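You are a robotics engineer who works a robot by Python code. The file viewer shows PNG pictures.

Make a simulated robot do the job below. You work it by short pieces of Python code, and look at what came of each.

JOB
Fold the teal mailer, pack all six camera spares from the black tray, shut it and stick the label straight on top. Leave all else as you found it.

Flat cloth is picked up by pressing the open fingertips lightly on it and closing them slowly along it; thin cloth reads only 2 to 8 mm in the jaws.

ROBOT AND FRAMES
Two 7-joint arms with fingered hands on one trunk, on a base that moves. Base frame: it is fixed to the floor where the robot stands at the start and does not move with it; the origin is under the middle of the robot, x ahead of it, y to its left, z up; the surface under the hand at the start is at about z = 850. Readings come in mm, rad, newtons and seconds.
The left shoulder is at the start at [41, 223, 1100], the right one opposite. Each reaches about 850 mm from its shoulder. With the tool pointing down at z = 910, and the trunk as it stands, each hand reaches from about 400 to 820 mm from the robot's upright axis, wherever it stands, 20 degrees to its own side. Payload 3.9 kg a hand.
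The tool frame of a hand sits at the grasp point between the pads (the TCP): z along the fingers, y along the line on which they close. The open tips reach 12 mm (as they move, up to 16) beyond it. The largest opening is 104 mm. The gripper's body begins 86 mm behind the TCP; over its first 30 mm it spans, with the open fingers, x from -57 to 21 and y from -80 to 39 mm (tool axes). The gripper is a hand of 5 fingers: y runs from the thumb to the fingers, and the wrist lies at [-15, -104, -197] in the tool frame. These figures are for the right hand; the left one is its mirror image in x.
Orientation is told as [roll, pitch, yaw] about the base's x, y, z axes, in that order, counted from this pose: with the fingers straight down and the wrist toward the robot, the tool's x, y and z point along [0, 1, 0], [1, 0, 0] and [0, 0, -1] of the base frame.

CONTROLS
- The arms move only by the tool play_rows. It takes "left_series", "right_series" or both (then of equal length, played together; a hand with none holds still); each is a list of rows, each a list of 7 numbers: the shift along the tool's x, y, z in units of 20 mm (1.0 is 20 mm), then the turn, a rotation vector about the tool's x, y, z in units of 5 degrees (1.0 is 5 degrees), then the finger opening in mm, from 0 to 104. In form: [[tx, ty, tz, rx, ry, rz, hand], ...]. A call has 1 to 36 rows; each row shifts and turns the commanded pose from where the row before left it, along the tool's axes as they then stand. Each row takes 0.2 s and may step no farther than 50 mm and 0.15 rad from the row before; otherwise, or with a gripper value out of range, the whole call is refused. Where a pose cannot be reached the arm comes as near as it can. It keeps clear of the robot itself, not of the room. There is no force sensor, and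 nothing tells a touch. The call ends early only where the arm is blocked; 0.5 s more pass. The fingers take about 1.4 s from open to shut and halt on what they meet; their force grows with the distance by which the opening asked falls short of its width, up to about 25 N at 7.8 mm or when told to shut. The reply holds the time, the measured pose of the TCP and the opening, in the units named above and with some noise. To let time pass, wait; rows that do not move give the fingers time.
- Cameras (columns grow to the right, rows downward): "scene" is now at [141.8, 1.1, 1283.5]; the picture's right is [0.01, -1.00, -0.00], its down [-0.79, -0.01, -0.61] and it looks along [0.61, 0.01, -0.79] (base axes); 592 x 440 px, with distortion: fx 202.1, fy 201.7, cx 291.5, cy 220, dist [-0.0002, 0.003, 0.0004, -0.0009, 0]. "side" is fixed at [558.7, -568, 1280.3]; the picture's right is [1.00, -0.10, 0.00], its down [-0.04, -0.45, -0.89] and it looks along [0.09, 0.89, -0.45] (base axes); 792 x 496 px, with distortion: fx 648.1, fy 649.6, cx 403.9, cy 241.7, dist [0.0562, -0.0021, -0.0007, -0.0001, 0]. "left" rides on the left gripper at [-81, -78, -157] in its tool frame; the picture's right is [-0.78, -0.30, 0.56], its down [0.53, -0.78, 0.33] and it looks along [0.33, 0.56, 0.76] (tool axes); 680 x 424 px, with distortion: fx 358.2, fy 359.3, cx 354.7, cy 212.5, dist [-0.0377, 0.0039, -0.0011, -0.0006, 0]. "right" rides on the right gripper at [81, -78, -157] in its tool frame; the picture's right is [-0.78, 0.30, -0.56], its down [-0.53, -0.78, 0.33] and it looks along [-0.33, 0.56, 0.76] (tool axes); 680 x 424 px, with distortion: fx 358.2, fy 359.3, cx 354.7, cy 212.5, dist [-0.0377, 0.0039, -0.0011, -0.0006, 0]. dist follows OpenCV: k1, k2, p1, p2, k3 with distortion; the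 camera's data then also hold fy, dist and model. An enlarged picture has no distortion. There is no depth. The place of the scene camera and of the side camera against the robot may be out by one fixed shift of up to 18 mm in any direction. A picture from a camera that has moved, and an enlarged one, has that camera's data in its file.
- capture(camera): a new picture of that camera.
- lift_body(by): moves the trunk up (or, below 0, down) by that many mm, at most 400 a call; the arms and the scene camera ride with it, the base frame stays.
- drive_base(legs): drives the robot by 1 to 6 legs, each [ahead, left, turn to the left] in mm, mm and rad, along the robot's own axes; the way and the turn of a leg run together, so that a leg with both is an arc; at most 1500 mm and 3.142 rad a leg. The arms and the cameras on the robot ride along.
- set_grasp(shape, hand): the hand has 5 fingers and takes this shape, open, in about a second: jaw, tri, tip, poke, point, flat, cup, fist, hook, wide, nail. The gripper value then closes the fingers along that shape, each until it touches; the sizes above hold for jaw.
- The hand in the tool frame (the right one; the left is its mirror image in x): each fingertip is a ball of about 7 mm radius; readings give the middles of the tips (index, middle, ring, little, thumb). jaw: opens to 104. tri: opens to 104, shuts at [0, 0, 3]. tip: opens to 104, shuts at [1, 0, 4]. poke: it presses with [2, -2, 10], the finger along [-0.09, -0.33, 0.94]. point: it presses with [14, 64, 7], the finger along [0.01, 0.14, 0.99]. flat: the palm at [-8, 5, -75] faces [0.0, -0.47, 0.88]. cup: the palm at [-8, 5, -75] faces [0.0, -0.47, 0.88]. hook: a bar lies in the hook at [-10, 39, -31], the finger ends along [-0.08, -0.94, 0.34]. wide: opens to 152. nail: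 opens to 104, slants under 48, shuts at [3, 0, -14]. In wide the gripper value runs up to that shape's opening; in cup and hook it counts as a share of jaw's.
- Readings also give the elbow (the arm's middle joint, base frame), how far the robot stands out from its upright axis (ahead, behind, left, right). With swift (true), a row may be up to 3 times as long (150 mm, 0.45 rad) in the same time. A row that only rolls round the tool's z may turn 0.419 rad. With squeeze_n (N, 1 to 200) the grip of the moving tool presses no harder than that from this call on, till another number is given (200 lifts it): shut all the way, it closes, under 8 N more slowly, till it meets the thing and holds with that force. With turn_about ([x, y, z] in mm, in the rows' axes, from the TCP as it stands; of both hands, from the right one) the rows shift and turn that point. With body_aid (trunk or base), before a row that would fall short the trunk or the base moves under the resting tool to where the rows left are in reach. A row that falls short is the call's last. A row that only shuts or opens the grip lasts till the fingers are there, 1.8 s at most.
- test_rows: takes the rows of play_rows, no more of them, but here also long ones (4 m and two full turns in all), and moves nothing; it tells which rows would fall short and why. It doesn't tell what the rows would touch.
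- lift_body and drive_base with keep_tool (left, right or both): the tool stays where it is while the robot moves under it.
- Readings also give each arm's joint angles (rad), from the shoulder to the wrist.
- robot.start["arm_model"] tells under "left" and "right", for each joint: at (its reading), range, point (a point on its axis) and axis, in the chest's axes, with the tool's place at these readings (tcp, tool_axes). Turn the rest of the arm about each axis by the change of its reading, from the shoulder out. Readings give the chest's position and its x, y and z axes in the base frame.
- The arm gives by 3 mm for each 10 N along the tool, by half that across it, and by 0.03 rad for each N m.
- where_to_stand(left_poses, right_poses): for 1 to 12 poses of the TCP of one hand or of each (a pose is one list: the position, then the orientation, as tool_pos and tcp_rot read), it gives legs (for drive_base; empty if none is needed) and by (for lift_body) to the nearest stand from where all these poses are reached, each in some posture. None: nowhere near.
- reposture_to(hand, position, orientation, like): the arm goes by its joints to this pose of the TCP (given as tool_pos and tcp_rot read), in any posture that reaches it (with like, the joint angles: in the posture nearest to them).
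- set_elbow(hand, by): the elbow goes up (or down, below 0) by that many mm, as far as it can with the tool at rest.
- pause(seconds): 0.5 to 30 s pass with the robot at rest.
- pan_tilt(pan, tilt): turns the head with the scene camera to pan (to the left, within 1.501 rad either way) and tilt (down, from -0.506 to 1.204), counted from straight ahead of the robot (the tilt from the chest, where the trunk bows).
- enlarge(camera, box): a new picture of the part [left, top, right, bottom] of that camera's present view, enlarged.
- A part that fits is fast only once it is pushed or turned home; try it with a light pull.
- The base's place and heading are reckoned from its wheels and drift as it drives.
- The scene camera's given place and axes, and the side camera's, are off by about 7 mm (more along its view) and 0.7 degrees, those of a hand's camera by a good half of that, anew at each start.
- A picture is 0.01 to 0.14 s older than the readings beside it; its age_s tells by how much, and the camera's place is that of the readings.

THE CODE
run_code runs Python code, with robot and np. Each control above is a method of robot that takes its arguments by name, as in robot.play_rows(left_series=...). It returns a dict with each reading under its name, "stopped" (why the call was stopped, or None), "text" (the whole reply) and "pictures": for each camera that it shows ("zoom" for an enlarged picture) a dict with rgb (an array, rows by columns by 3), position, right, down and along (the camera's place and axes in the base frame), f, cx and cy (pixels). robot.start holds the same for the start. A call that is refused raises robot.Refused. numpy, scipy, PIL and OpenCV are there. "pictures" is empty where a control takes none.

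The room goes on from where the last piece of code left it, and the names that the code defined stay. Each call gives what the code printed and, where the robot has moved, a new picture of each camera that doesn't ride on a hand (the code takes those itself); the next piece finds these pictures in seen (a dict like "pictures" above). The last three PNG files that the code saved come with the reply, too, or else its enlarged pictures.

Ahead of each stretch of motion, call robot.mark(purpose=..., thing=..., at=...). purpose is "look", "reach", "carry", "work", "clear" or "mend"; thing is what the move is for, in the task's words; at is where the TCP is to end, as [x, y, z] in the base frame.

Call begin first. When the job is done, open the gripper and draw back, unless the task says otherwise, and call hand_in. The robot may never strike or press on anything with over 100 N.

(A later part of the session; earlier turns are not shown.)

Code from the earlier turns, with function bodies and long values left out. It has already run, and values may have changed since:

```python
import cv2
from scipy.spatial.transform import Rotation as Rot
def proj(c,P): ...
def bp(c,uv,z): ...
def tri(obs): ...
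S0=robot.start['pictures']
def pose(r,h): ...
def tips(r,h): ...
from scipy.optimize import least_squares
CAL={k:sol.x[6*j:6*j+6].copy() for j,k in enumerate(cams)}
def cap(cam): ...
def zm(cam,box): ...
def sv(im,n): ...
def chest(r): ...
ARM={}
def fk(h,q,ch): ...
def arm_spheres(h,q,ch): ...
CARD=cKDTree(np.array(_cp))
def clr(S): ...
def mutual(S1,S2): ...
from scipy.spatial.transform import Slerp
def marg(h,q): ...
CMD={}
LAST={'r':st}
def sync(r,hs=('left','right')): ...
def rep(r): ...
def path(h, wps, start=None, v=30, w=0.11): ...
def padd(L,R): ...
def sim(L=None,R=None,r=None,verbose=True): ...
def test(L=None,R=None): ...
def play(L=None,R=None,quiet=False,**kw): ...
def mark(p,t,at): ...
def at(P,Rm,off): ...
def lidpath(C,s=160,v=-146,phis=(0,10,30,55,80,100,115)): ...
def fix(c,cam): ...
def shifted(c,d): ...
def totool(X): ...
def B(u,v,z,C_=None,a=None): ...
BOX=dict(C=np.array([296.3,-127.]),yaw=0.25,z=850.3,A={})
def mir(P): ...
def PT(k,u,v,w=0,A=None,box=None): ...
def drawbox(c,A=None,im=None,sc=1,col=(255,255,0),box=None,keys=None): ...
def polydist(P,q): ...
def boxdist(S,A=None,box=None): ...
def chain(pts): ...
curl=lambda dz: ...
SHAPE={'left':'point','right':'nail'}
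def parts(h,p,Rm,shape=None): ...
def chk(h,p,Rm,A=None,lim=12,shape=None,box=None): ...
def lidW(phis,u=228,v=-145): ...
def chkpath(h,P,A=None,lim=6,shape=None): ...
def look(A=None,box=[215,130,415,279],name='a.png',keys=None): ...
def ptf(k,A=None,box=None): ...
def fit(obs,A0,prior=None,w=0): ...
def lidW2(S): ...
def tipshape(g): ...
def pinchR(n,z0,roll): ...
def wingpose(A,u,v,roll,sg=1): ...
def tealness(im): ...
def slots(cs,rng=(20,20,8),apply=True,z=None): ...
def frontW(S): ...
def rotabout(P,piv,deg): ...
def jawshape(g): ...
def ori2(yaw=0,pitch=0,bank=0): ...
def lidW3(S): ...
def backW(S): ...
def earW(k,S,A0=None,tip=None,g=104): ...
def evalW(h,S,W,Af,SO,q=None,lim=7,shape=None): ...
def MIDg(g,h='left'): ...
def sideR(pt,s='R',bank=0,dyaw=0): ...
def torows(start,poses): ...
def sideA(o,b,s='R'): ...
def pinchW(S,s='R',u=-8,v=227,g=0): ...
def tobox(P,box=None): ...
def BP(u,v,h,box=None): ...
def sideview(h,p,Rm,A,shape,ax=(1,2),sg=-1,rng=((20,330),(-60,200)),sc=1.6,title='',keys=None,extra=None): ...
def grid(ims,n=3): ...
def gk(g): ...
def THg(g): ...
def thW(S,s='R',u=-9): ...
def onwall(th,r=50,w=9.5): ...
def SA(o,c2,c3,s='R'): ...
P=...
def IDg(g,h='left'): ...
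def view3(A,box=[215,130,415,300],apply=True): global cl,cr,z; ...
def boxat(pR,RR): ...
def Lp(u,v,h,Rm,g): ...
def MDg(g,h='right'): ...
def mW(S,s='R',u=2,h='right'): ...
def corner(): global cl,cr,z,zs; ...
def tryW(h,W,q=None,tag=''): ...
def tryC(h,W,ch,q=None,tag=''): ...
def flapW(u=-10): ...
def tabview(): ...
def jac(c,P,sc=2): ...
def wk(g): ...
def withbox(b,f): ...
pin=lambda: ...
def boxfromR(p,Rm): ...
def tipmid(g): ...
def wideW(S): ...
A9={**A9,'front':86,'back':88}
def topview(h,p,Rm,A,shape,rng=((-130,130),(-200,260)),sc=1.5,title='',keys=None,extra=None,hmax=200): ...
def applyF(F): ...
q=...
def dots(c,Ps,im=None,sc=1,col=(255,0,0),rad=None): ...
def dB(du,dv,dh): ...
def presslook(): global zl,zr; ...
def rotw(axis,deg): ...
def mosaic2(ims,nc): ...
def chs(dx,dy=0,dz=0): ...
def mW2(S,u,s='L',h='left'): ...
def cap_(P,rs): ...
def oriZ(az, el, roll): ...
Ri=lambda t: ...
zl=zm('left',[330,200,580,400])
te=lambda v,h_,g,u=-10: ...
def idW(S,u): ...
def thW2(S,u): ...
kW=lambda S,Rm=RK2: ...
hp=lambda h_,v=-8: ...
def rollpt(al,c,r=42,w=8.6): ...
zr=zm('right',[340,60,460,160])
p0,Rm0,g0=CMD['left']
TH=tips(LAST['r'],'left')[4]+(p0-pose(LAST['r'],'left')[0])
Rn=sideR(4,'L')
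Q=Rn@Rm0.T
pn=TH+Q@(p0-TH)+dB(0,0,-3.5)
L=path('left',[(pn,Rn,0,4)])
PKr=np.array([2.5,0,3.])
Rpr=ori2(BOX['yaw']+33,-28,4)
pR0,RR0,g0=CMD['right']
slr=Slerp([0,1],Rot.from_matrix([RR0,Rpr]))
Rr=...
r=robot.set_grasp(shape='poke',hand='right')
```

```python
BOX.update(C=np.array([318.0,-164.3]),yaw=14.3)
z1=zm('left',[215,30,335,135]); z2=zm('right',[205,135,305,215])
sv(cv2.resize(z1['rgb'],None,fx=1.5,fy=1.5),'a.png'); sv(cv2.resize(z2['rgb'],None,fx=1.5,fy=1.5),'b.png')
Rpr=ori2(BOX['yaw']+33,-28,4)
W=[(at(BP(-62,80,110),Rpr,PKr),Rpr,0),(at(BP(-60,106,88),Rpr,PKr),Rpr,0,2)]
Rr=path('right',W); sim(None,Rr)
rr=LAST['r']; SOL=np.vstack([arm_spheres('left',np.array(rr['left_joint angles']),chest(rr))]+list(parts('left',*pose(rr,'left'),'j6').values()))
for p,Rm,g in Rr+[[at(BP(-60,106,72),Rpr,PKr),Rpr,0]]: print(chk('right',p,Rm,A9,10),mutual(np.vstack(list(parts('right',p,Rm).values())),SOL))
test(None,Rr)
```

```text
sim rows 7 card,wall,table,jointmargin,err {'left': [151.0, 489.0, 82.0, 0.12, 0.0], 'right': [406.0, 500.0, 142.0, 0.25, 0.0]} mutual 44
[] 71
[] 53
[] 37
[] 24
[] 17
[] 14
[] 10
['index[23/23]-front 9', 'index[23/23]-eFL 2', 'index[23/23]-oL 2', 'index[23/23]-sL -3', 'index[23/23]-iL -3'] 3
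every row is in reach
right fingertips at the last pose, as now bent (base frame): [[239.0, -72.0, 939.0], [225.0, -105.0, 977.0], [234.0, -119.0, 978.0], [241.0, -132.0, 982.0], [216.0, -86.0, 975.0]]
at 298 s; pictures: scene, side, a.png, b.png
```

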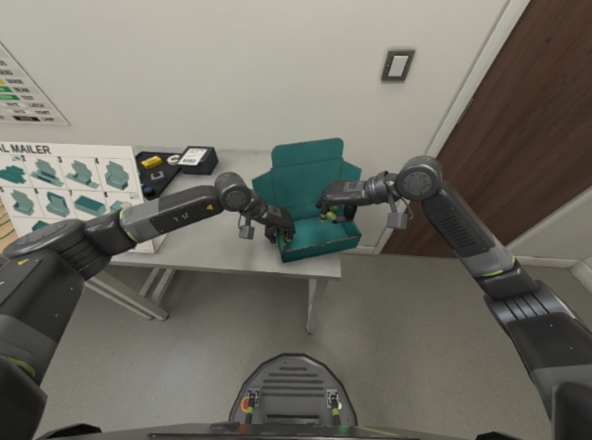

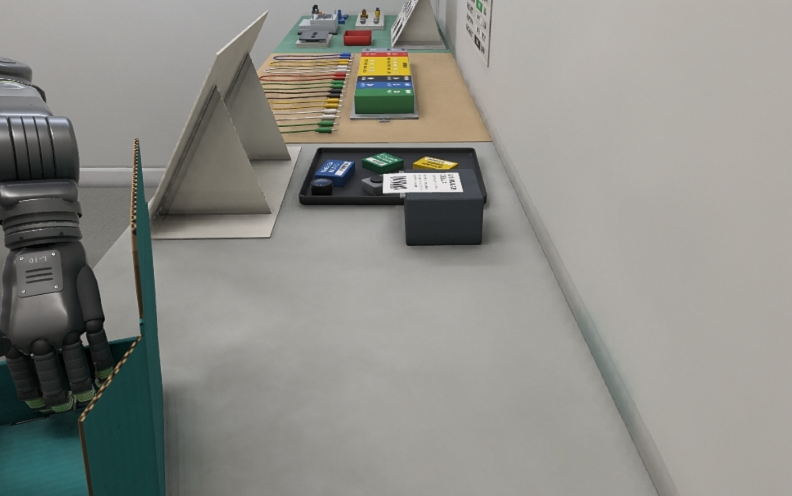

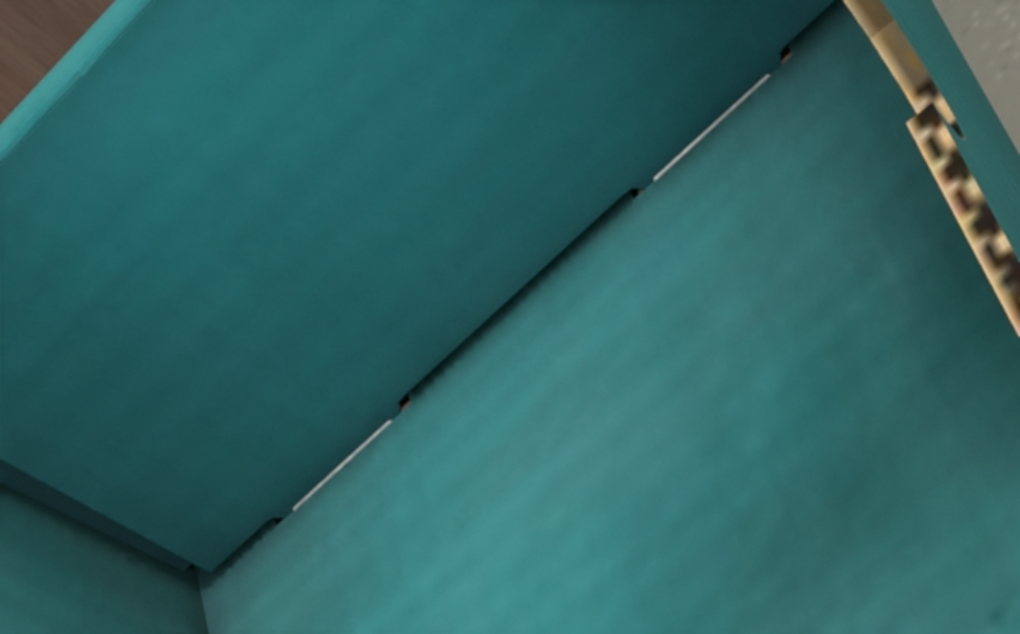

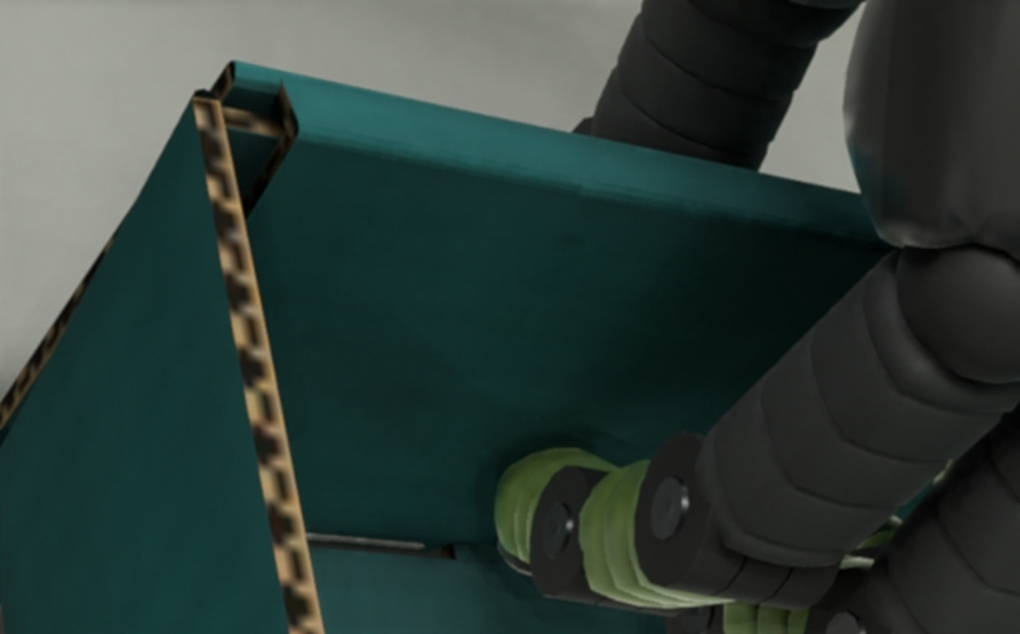

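```python
W=[(at(BP(-63,80,110),Rpr,PKr),Rpr,0),(at(BP(-61,106,86),Rpr,PKr),Rpr,0,2)]
Rr=path('right',W)
mark('reach','top of the left wall of the mailer',Rr[-1][0])
r=play(R=Rr)
def presslookL():
    r=LAST['r']; print('Rtip',tobox(tips(r,'right'))[0].round(1),r['right_fingertips'][0]); print('Ltips',tobox(tips(r,'left')).round(1).tolist())
    global zl,zr
    zr=zm('right',[225,230,365,380]); zl=zm('left',[300,140,480,280])
    for c,n in((zr,'a.png'),(zl,'b.png')):
        im=drawbox(c,A9,sc=2,keys=['oL','sL','iL']); dots(c,tips(r,'right')[0],im,2,rad=7); sv(im,n)
presslookL()
```

```text
t 299.5 stopped None
  left [277.9 -60.4 873. ] err [ 2.1 -1.3  3. ] [-0.4 -0.2 -0. ] g 11.4 q [1.22, 0.6, -1.35, 1.73, -1.74, 1.04, 2.88] clr (151, 489, 83)
  right [232.9 -79.9 936.2] err [-0.8 -0.4 -3.1] [-0.1 -0.2  0. ] g 0.0 q [0.44, 0.42, -0.69, 2.24, 0.53, -1.06, 0.25] clr (406, 557, 139)
Rtip [-60.9 107.   84. ] [3.0, 1.8, 2.8]
Ltips [[-20.1, 101.4, 19.9], [-3.7, 101.6, 20.5], [13.5, 99.5, 22.7], [28.6, 99.1, 34.6], [-14.1, 120.5, 21.0]]
at 300 s; pictures: scene, side, a.png, b.png
```

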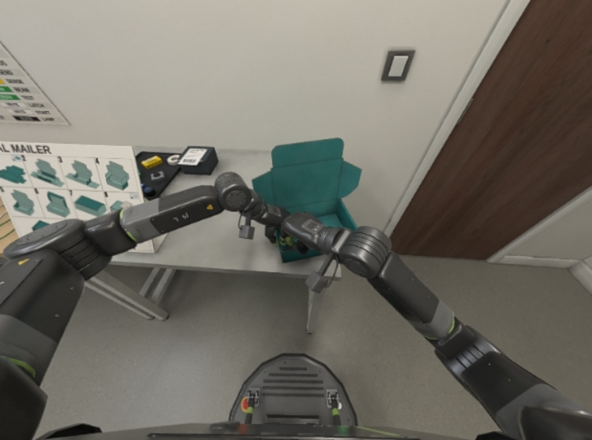

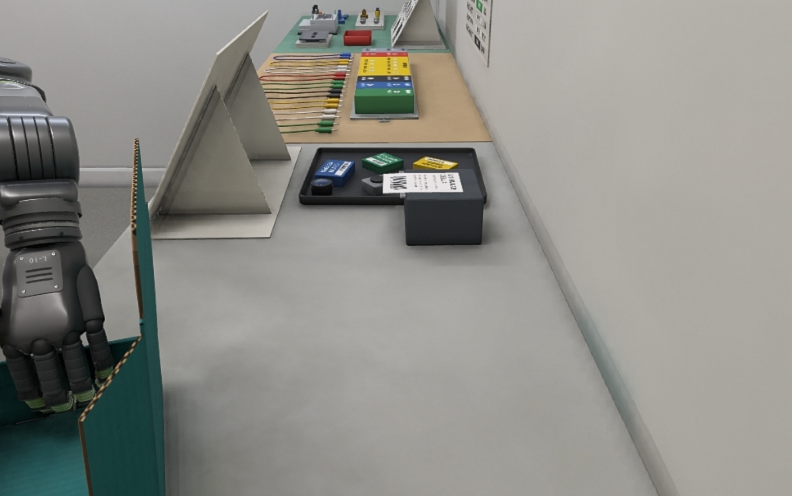

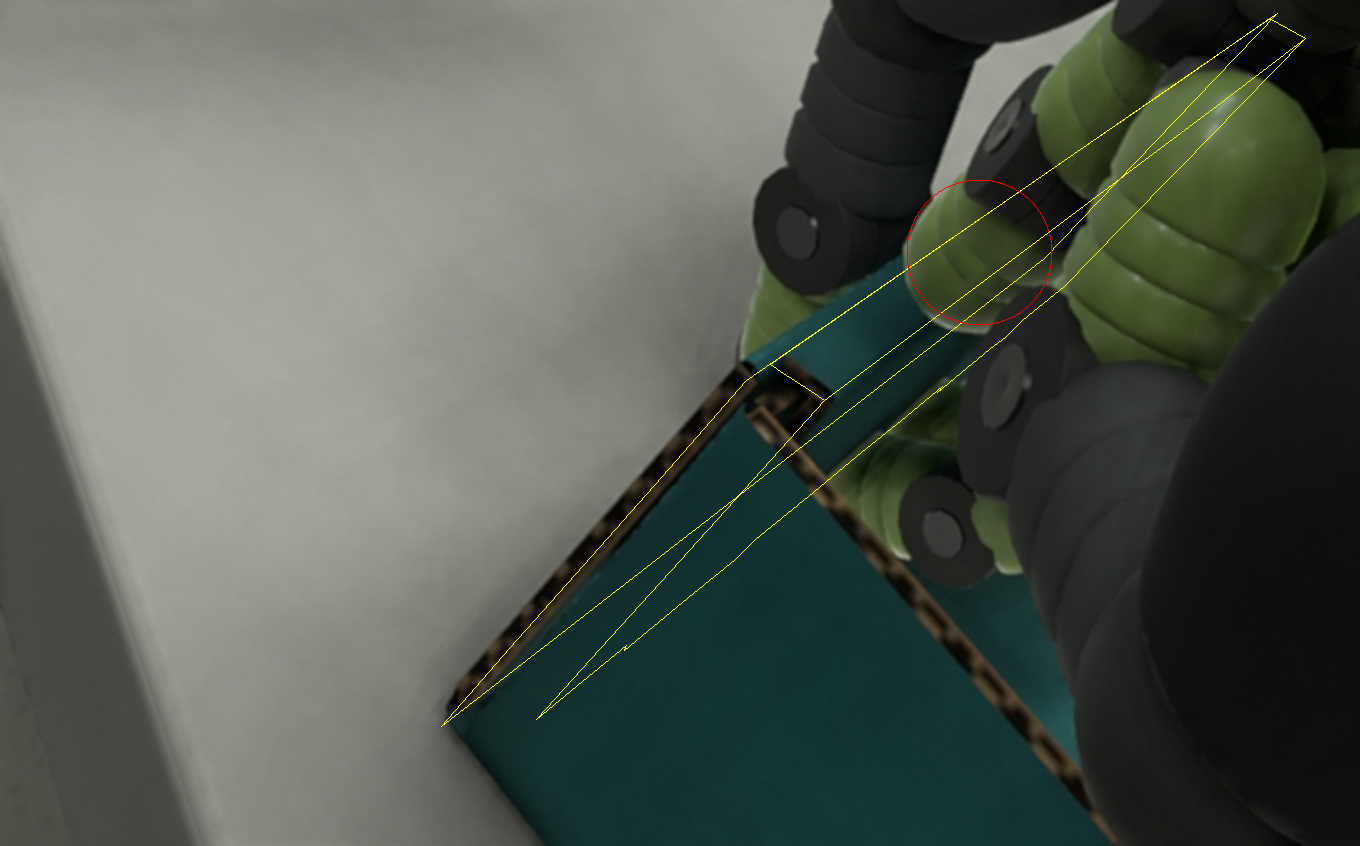

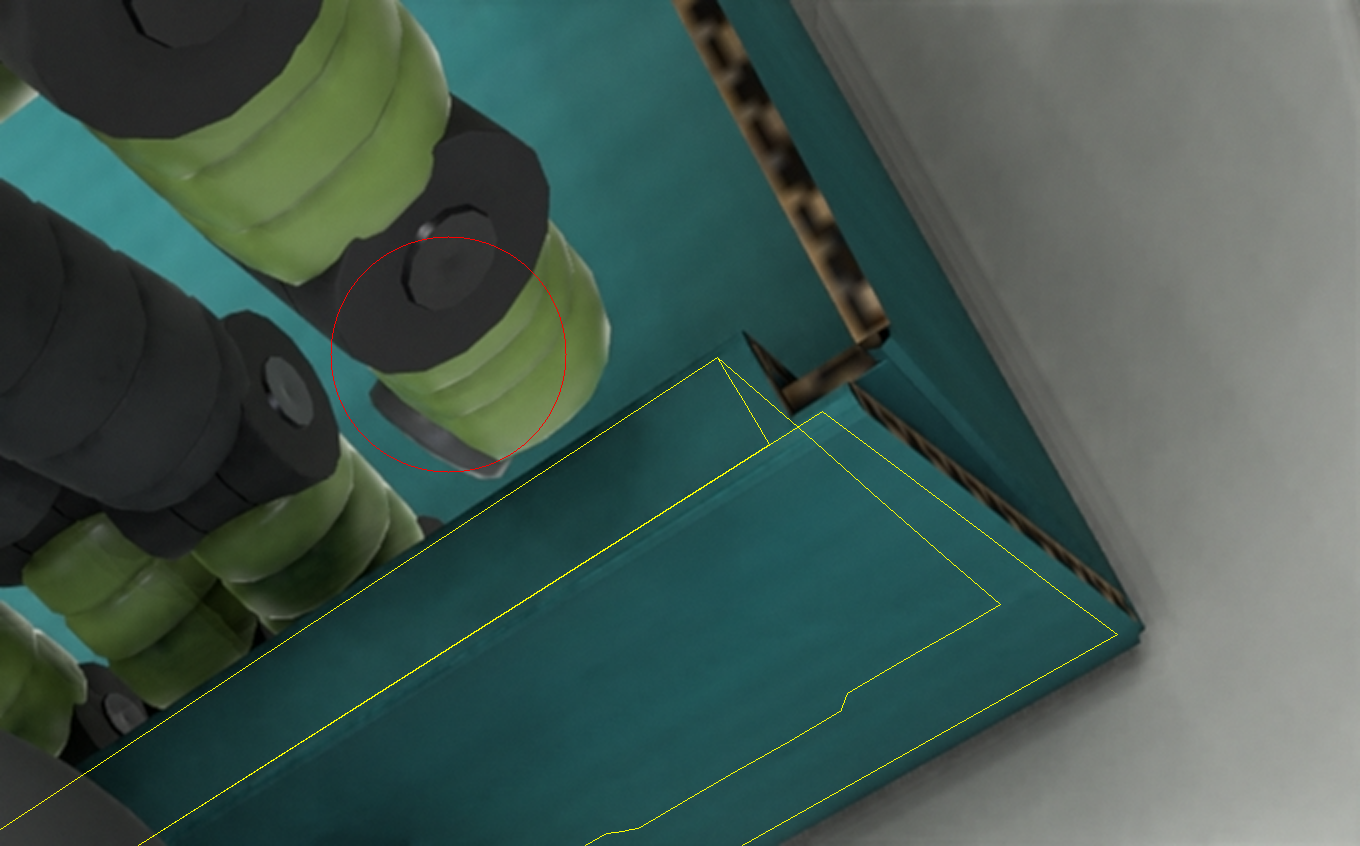

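```python
p0=CMD['right'][0].copy()
Rr=path('right',[(p0+dB(1,0.3,-11),None,0,2),(p0+dB(1,-0.5,-27),None,0,5),(p0+dB(1,-0.5,-27),None,0,3)])
mark('work','top of the left wall of the mailer',Rr[-1][0])
r=play(R=Rr)
presslookL()
```

```text
t 302.0 stopped None
  left [277.4 -60.2 872.5] err [ 1.6 -1.1  2.5] [-0.3 -0.3 -0. ] g 12.2 q [1.22, 0.6, -1.35, 1.73, -1.75, 1.04, 2.88] clr (153, 490, 83)
  right [232.5 -78.8 923.5] err [-2.3  0.9 11.2] [ 1.  -1.2  0.2] g 0.0 q [0.4, 0.44, -0.7, 2.22, 0.51, -0.97, 0.22] clr (407, 558, 125)
Rtip [-60.9 106.4  70.8] [1.5, 0.8, 2.7]
Ltips [[-20.5, 101.7, 19.4], [-2.3, 101.5, 19.6], [13.1, 99.8, 22.3], [28.1, 99.4, 34.3], [-13.8, 119.6, 20.3]]
at 302 s; pictures: scene, side, a.png, b.png
```

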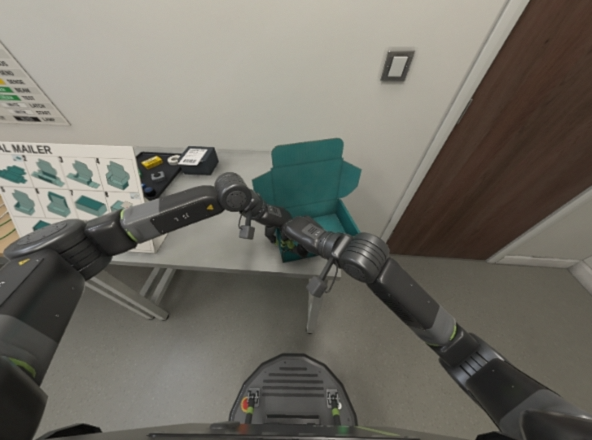

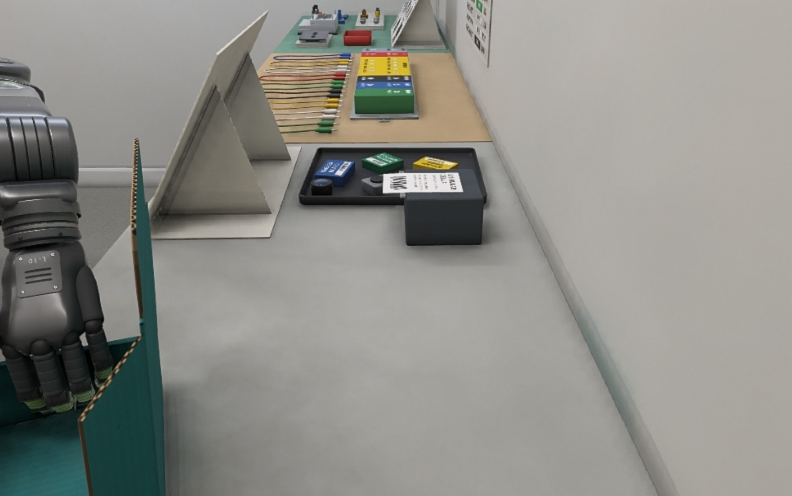

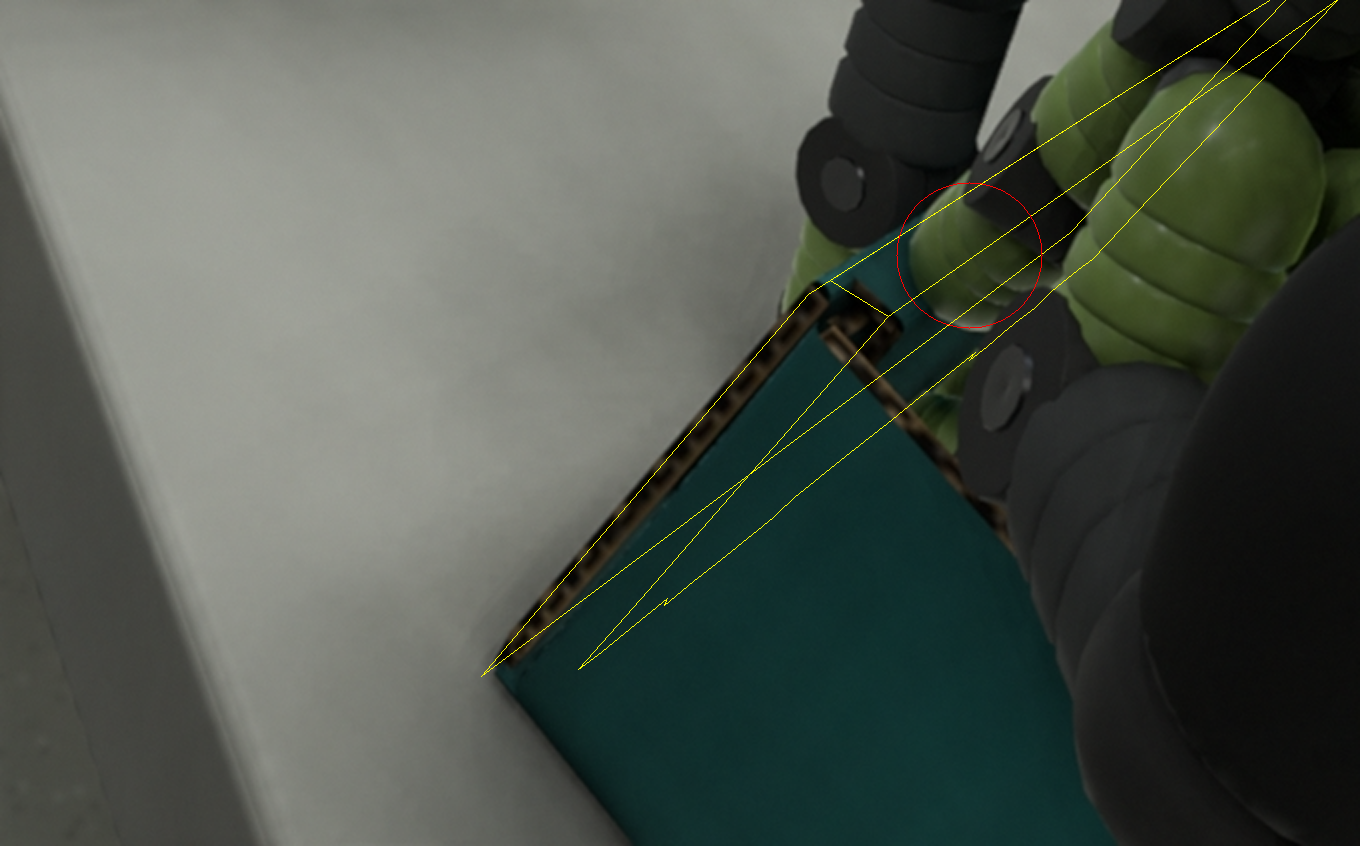

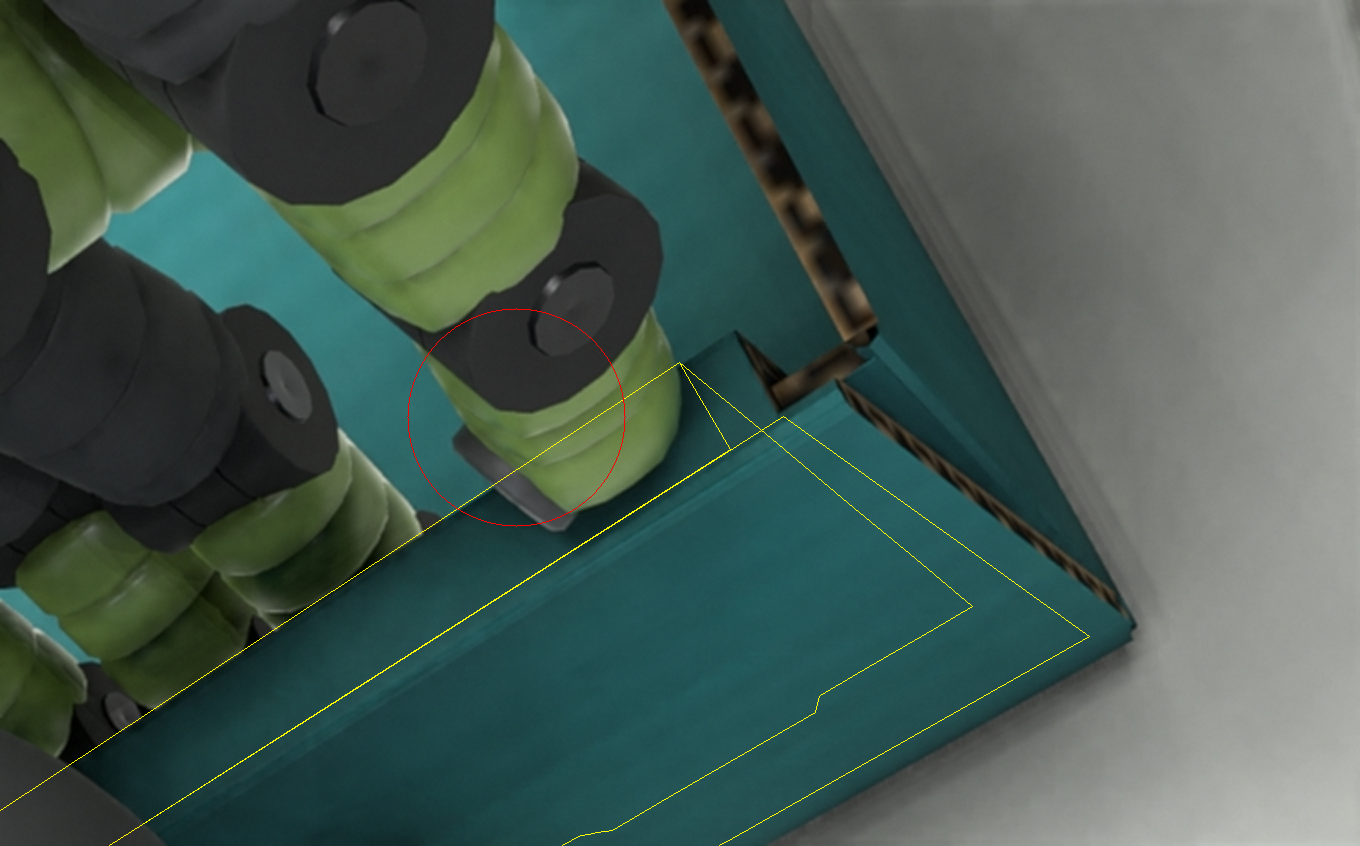

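```python
A9.update(SA(90,84,96,'L'),front=86,back=86,lid=-2)
zt=zm('side',[290,135,500,255]); sv(cv2.resize(zt['rgb'],None,fx=2,fy=2,interpolation=cv2.INTER_CUBIC),'a.png')
zq=zm('scene',[125,135,235,215]); sv(cv2.resize(zq['rgb'],None,fx=2,fy=2,interpolation=cv2.INTER_CUBIC),'b.png')
sv(cv2.resize(S0['rgb'],None,fx=2,fy=2,interpolation=cv2.INTER_CUBIC),'c.png')
print(zt['position'],zq['position'],S0['position'])
q=np.array(LAST['r']['right_joint angles']); pp,RR,P,Ax=fk('right',q,chest(LAST['r'])); print(P.round(0),np.linalg.norm(P[3]-P[1]),np.linalg.norm(P[5]-P[3]),np.linalg.norm(P[6]-P[5]),ARM['right']['rng'])
```

```text
Traceback (most recent call last):
  File "code189", line 4, in <module>
    sv(cv2.resize(S0['rgb'],None,fx=2,fy=2,interpolation=cv2.INTER_CUBIC),'c.png')
                  ~~^^^^^^^
KeyError: 'rgb'
at 302 s; pictures: a.png, b.png
```

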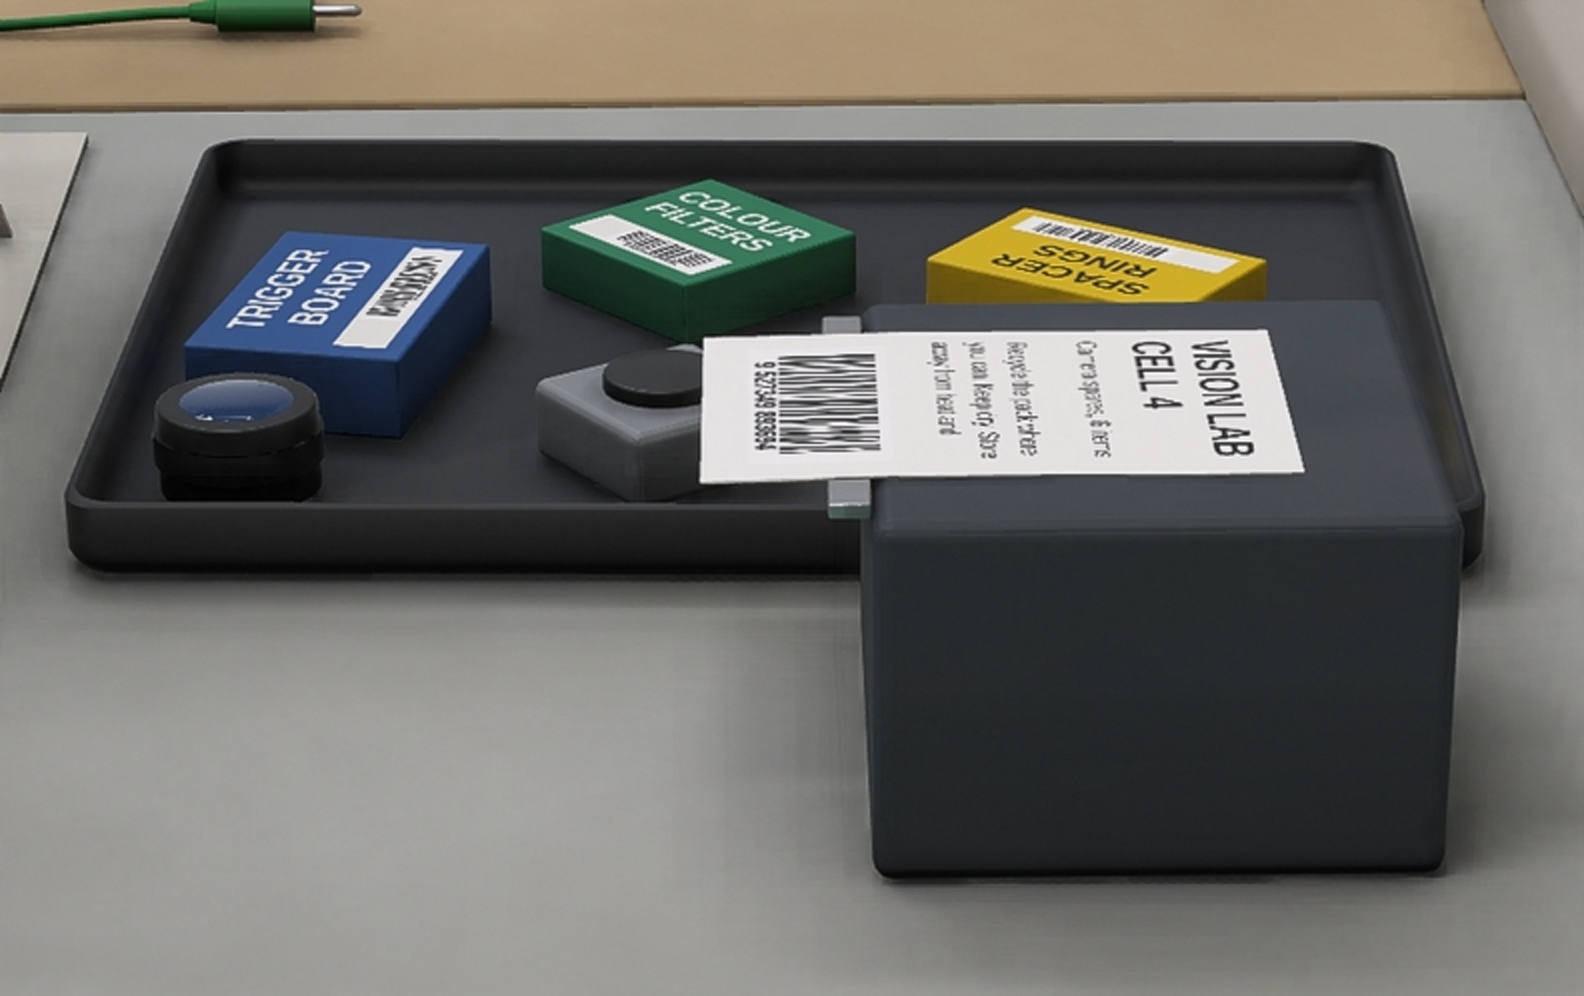

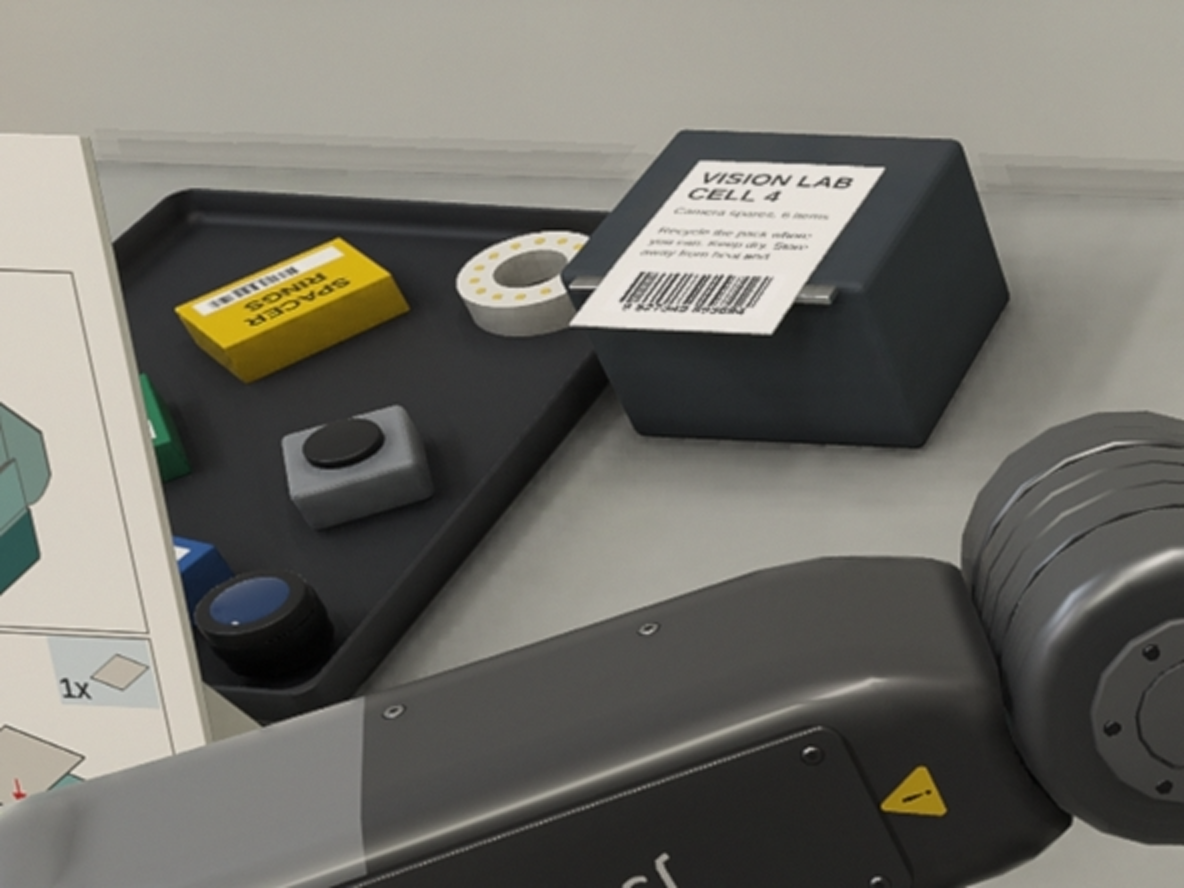

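```python
print(CAL)
U=lambda px,sc=2:(np.array(px,float)+0.5)/sc-0.5
def T2(a,b,n=''):
    o=tri([(zq,U(a)),(zt,U(b))]) if False else None
    A_=np.zeros((3,3));B_=np.zeros(3); Ls=[]
    for c,px in ((zq,a),(zt,b)):
        P1=np.array(c['position'],float); d=bp(c,U(px),800)-P1; d=np.ravel(d); d/=np.linalg.norm(d); M=np.eye(3)-np.outer(d,d); A_+=M;B_+=M@P1; Ls.append((M,P1))
    X=np.linalg.solve(A_,B_); print(n,X.round(1),'miss',round(2*np.linalg.norm(Ls[0][0]@(X-Ls[0][1])),1)); return X
for n,a,b in [('lab FL',(699,161),(1269,330)),('lab FR',(885,168),(1305,471)),('lab NL',(570,325),(703,338)),('lab NR',(775,333),(700,482)),
 ('disp FL',(680,131),(1380,301)),('disp FR',(960,141),(1462,520)),('disp NL',(562,278),(865,308)),('disp NR',(862,290),(875,527)),('disp bottom NR',(922,446),(878,876)),
 ('yel1',(176,310),(1026,208)),('yel2',(342,238),(1266,257)),('yel3',(228,348),(928,256)),('grey1',(281,438),(536,381)),('grey2',(303,497),(640,440)),('cap',(343,441),(662,374)),('lens',(250,603),(236,398)),('blue',(215,545),(400,362)),('tray far',(185,190),(1390,143))]: T2(a,b,n)
q=np.array(LAST['r']['right_joint angles']); pp,RR,P,Ax=fk('right',q,chest(LAST['r'])); print(P.round(0),np.linalg.norm(P[3]-P[1]),np.linalg.norm(P[5]-P[3]),np.linalg.norm(P[6]-P[5]),ARM['right']['rng'])
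```

```text
{'scene': array([ 6.999,  2.787, -7.415,  0.009,  0.01 , -0.001]), 'side': array([ 0.157,  6.782, -2.226, -0.001,  0.008, -0.   ]), 'left': array([ 3.557, -3.886,  0.233, -0.003, -0.009,  0.01 ]), 'right': array([ 0.573,  0.341,  0.918,  0.007,  0.004, -0.   ])}
lab FL [722.7 343.  925.2] miss 0.1
lab FR [716.8 267.1 925.7] miss 0.3
lab NL [608.8 350.6 924.9] miss 0.4
lab NR [603.5 274.  925.2] miss 0.4
disp FL [748.7 360.4 924. ] miss 0.3
disp FR [742.2 245.  923.6] miss 1.0
disp NL [643.  367.8 923.2] miss 1.2
disp NR [634.3 252.4 923.6] miss 0.9
disp bottom NR [634.9 251.8 852.7] miss 0.7
yel1 [701.9 572.8 871.6] miss 1.2
yel2 [754.4 527.6 873. ] miss 1.4
yel3 [673.6 536.9 872.6] miss 1.7
grey1 [580.3 457.7 885.2] miss 18.9
grey2 [601.6 482.4 851.8] miss 2.3
cap [605.4 456.6 876.5] miss 0.3
lens [510.3 445.4 878.2] miss 1.7
blue [546.7 477.9 873.6] miss 0.1
tray far [802.8 622.7 867.9] miss 2.2
[[-153. -254. 1175.]
 [-154. -323. 1175.]
 [-122. -365. 1092.]
 [ -31. -451.  899.]
 [  28. -381.  937.]
 [ 121. -233. 1045.]
 [ 154. -195. 1023.]] 328.22787666164686 303.0861276835336 54.96558670373343 [[-1.152  2.967]
 [-0.401  2.566]
 [-2.566  2.566]
 [ 0.035  2.513]
 [-2.862  2.862]
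 [-2.007  2.007]
 [-3.002  3.002]]
at 302 s; pictures: none, as the robot has not moved
```

```python
def BPz(c,px,z_): return np.ravel(bp(c,U(px),z_))
def rect(Ps,n):
    Ps=np.array(Ps); c=Ps.mean(0); e1=(Ps[1]-Ps[0]+Ps[2]-Ps[3])/2; e2=(Ps[3]-Ps[0]+Ps[2]-Ps[1])/2
    print(n,c.round(1),'e1',np.linalg.norm(e1).round(1),np.degrees(np.arctan2(e1[1],e1[0])).round(1),'e2',np.linalg.norm(e2).round(1),np.degrees(np.arctan2(e2[1],e2[0])).round(1))
rect([BPz(zt,p,873.6) for p in [(285,232),(490,245),(400,362),(185,346)]],'blue')
for zz_ in (868,870,872): rect([BPz(zt,p,zz_) for p in [(711,180),(857,230),(686,283),(542,228)]],'green%d'%zz_)
rect([BPz(zq,p,872.5) for p in [(342,238),(176,310),(228,348),(392,275)]],'yellow')
rect([BPz(zq,p,873) for p in [(281,436),(400,402),(426,456),(303,497)]],'grey')
def hgt(c,top,bot,zt_):
    P=BPz(c,top,zt_); zs=np.linspace(zt_-40,zt_,161); d=[np.linalg.norm(proj(c,np.r_[P[:2],z_])[0]-U(bot)) for z_ in zs]; return zs[np.argmin(d)]
print('floor blue',hgt(zt,(400,362),(400,437),873.6),'green',hgt(zt,(542,228),(542,290),870),hgt(zt,(857,230),(855,291),870),'yel',hgt(zq,(228,348),(247,382),872.5),'grey',hgt(zq,(303,497),(315,529),873))
for zz_ in (866,870): 
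    Pr=np.array([BPz(zq,p,zz_) for p in [(457,283),(470,257),(510,237),(560,231),(500,306),(540,302),(470,300)]]); s=least_squares(lambda x:np.linalg.norm(Pr[:,:2]-x[:2],axis=1)-x[2],[740,450,25]); print('ring',zz_,s.x.round(1),hgt(zq,(500,306),(510,335),zz_))
print('lens dia',np.linalg.norm(BPz(zt,(153,412),876)-BPz(zt,(321,412),876)))
for p in [(215,142),(1390,145),(1484,500),(68,497)]: print('tray',BPz(zt,p,868).round(0))
print(np.round(CARD.data.min(0)),np.round(CARD.data.max(0)),len(CARD.data))
```

```text
blue [533.2 524.  873.6] e1 51.6 -16.7 e2 79.7 -106.1
green868 [621.  576.9 868. ] e1 53.9 -51.7 e2 55.1 -143.3
green870 [620.7 571.2 870. ] e1 53.6 -51.7 e2 54.9 -143.3
green872 [620.4 565.6 872. ] e1 53.3 -51.7 e2 54.6 -143.3
yellow [712.8 531.7 872.5] e1 69.0 141.3 e2 44.2 -128.8
grey [606.2 454.9 873. ] e1 42.7 -56.4 e2 44.2 -144.6
floor blue 855.35 green 853.75 854.25 yel 857.0 grey 860.0
ring 866 [741.9 444.6  29.4] 853.0
ring 870 [735.4 440.2  29.1] 857.25
lens dia 37.20656167766849
tray [500. 657. 868.]
tray [803. 624. 868.]
tray [779. 386. 868.]
tray [474. 418. 868.]
[250. 303. 850.] [ 467.  675. 1116.] 825
at 302 s; pictures: none, as the robot has not moved
```

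```python
ITEMS={'lens':dict(c=[510.3,445.4],top=878,w=37,l=37,yaw=None),'grey':dict(c=[605.8,455.8],top=873,w=44,l=44,yaw=34.5),'ring':dict(c=[739,442.5],top=868,w=58,l=58,yaw=None),
 'yellow':dict(c=[713.3,532],top=872.5,w=45,l=69,yaw=50),'green':dict(c=[620.7,571],top=870,w=54,l=54,yaw=37.5),'blue':dict(c=[533.2,524],top=873.6,w=80,l=52,yaw=73.7)}
zb=zm('scene',[180,240,400,440]); sv(cv2.resize(zb['rgb'],None,fx=2,fy=2,interpolation=cv2.INTER_CUBIC),'a.png')
zc=zm('scene',[0,220,220,400]); sv(cv2.resize(zc['rgb'],None,fx=2,fy=2,interpolation=cv2.INTER_CUBIC),'b.png')
st0=robot.start; print({k:st0[k] for k in st0 if k in('stands out','chest position','chest axes','trunk travel left (down, up)')})
print(zb['rgb'].shape)
```

```text
{'trunk travel left (down, up)': [-220.0, 172.0], 'stands out': [543.0, 407.0, 520.0, 499.0], 'chest position': [1.9, 0.3, 1103.7], 'chest axes': [[0.9941, 0.0, -0.1082], [0.0, 1.0, -0.0002], [0.1082, 0.0002, 0.9941]]}
(444, 592, 3)
at 302 s; pictures: a.png, b.png
```

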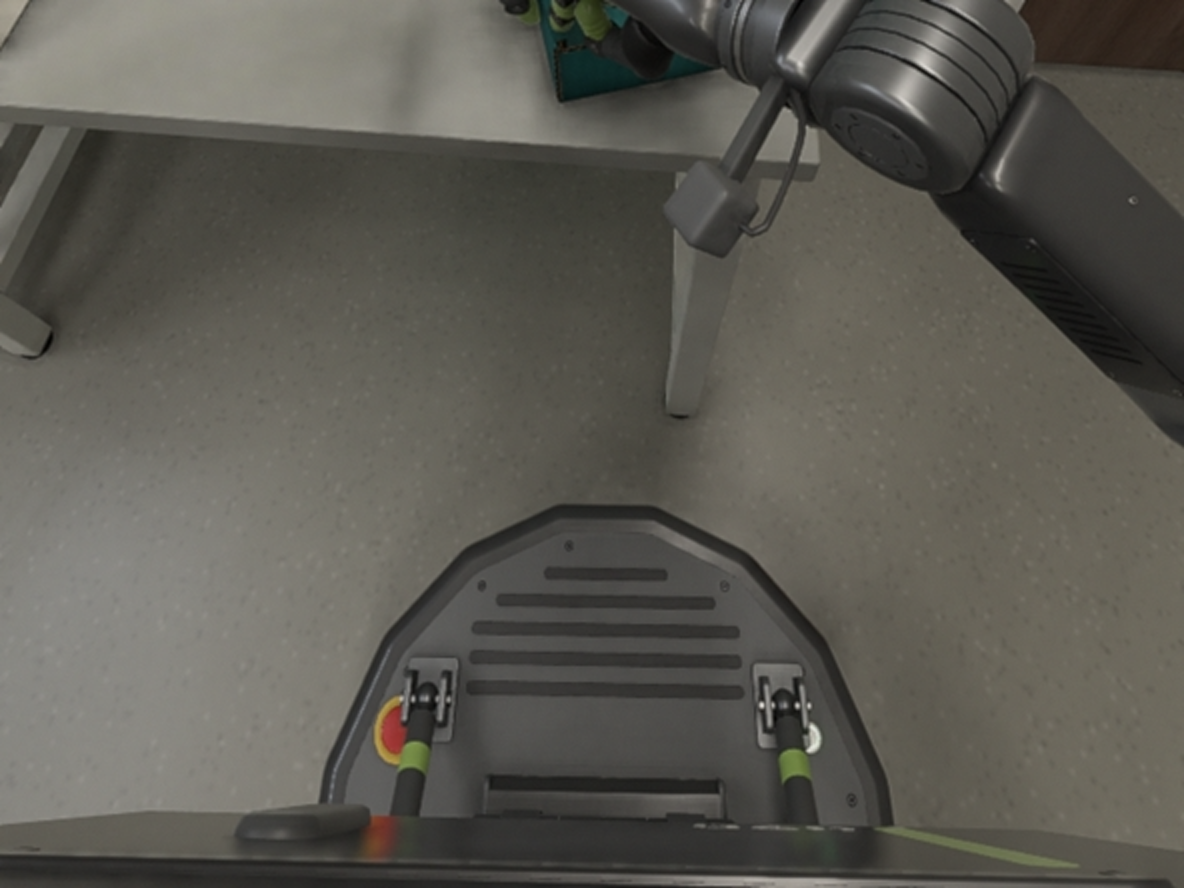

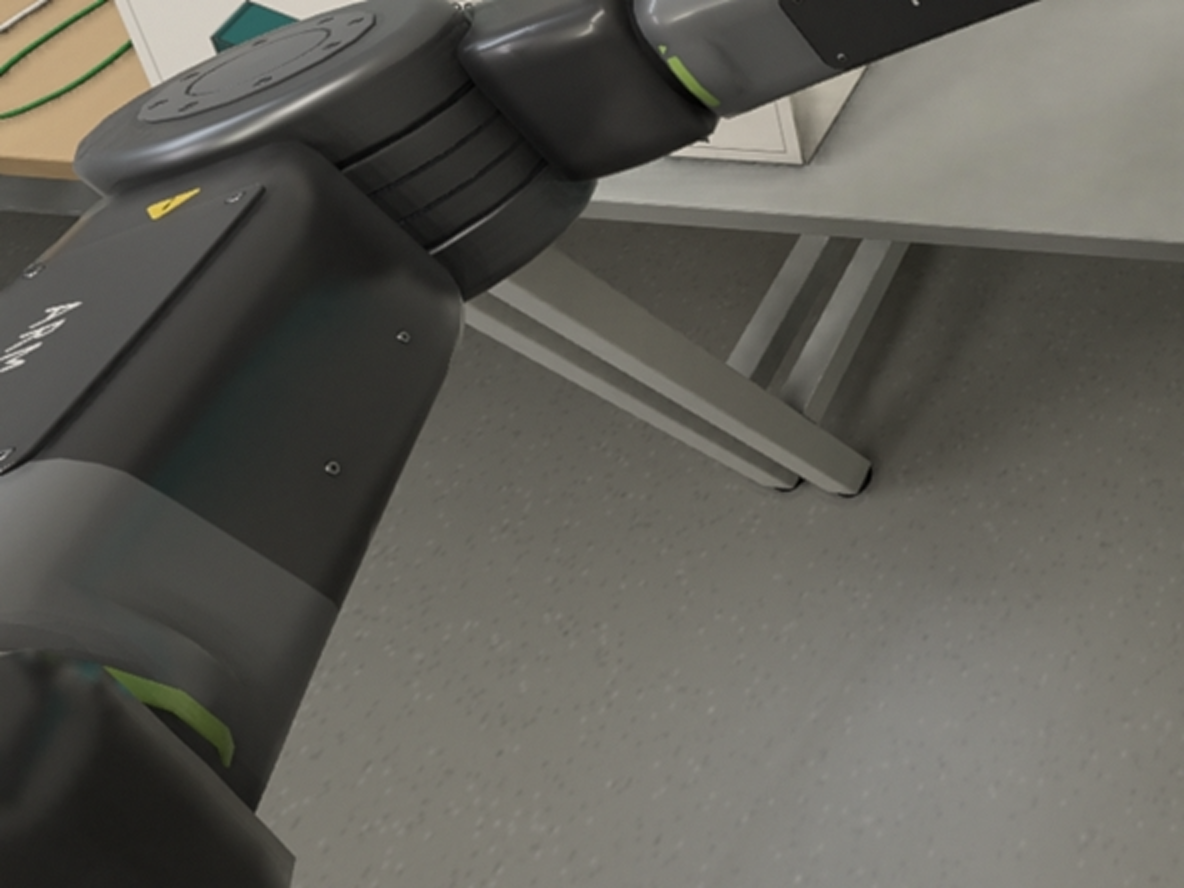

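```python
print('leg R',BPz(zb,(681,410),0).round(0),'leg L',BPz(zc,(855,482),0).round(0))
for zz_ in (150,250): print(zz_,[ (BPz(zb,p,zz_)[:2]-[-173.8,-100.3]).round(0).tolist() for p in [(605,505),(745,548),(825,638),(888,790),(325,770),(385,636)]])
rr=LAST['r']; print(rr['chest position'],rr['chest axes'],rr['robot x, y, heading'],rr['stands out'])
```

```text
leg R [ 231. -203.    0.] leg L [302. 712.   0.]
150 [[273.0, -1.0], [235.0, -157.0], [158.0, -234.0], [44.0, -277.0], [50.0, 272.0], [153.0, 230.0]]
250 [[259.0, -2.0], [224.0, -145.0], [153.0, -215.0], [49.0, -255.0], [54.0, 249.0], [149.0, 211.0]]
[-191.5, -99.9, 1176.3] [[0.9993, -0.001, -0.0371], [0.001, 1.0, -0.0002], [0.0371, 0.0002, 0.9993]] [-173.8, -100.3, -0.004] [515.0, 374.0, 462.0, 425.0]
at 302 s; pictures: none, as the robot has not moved
```

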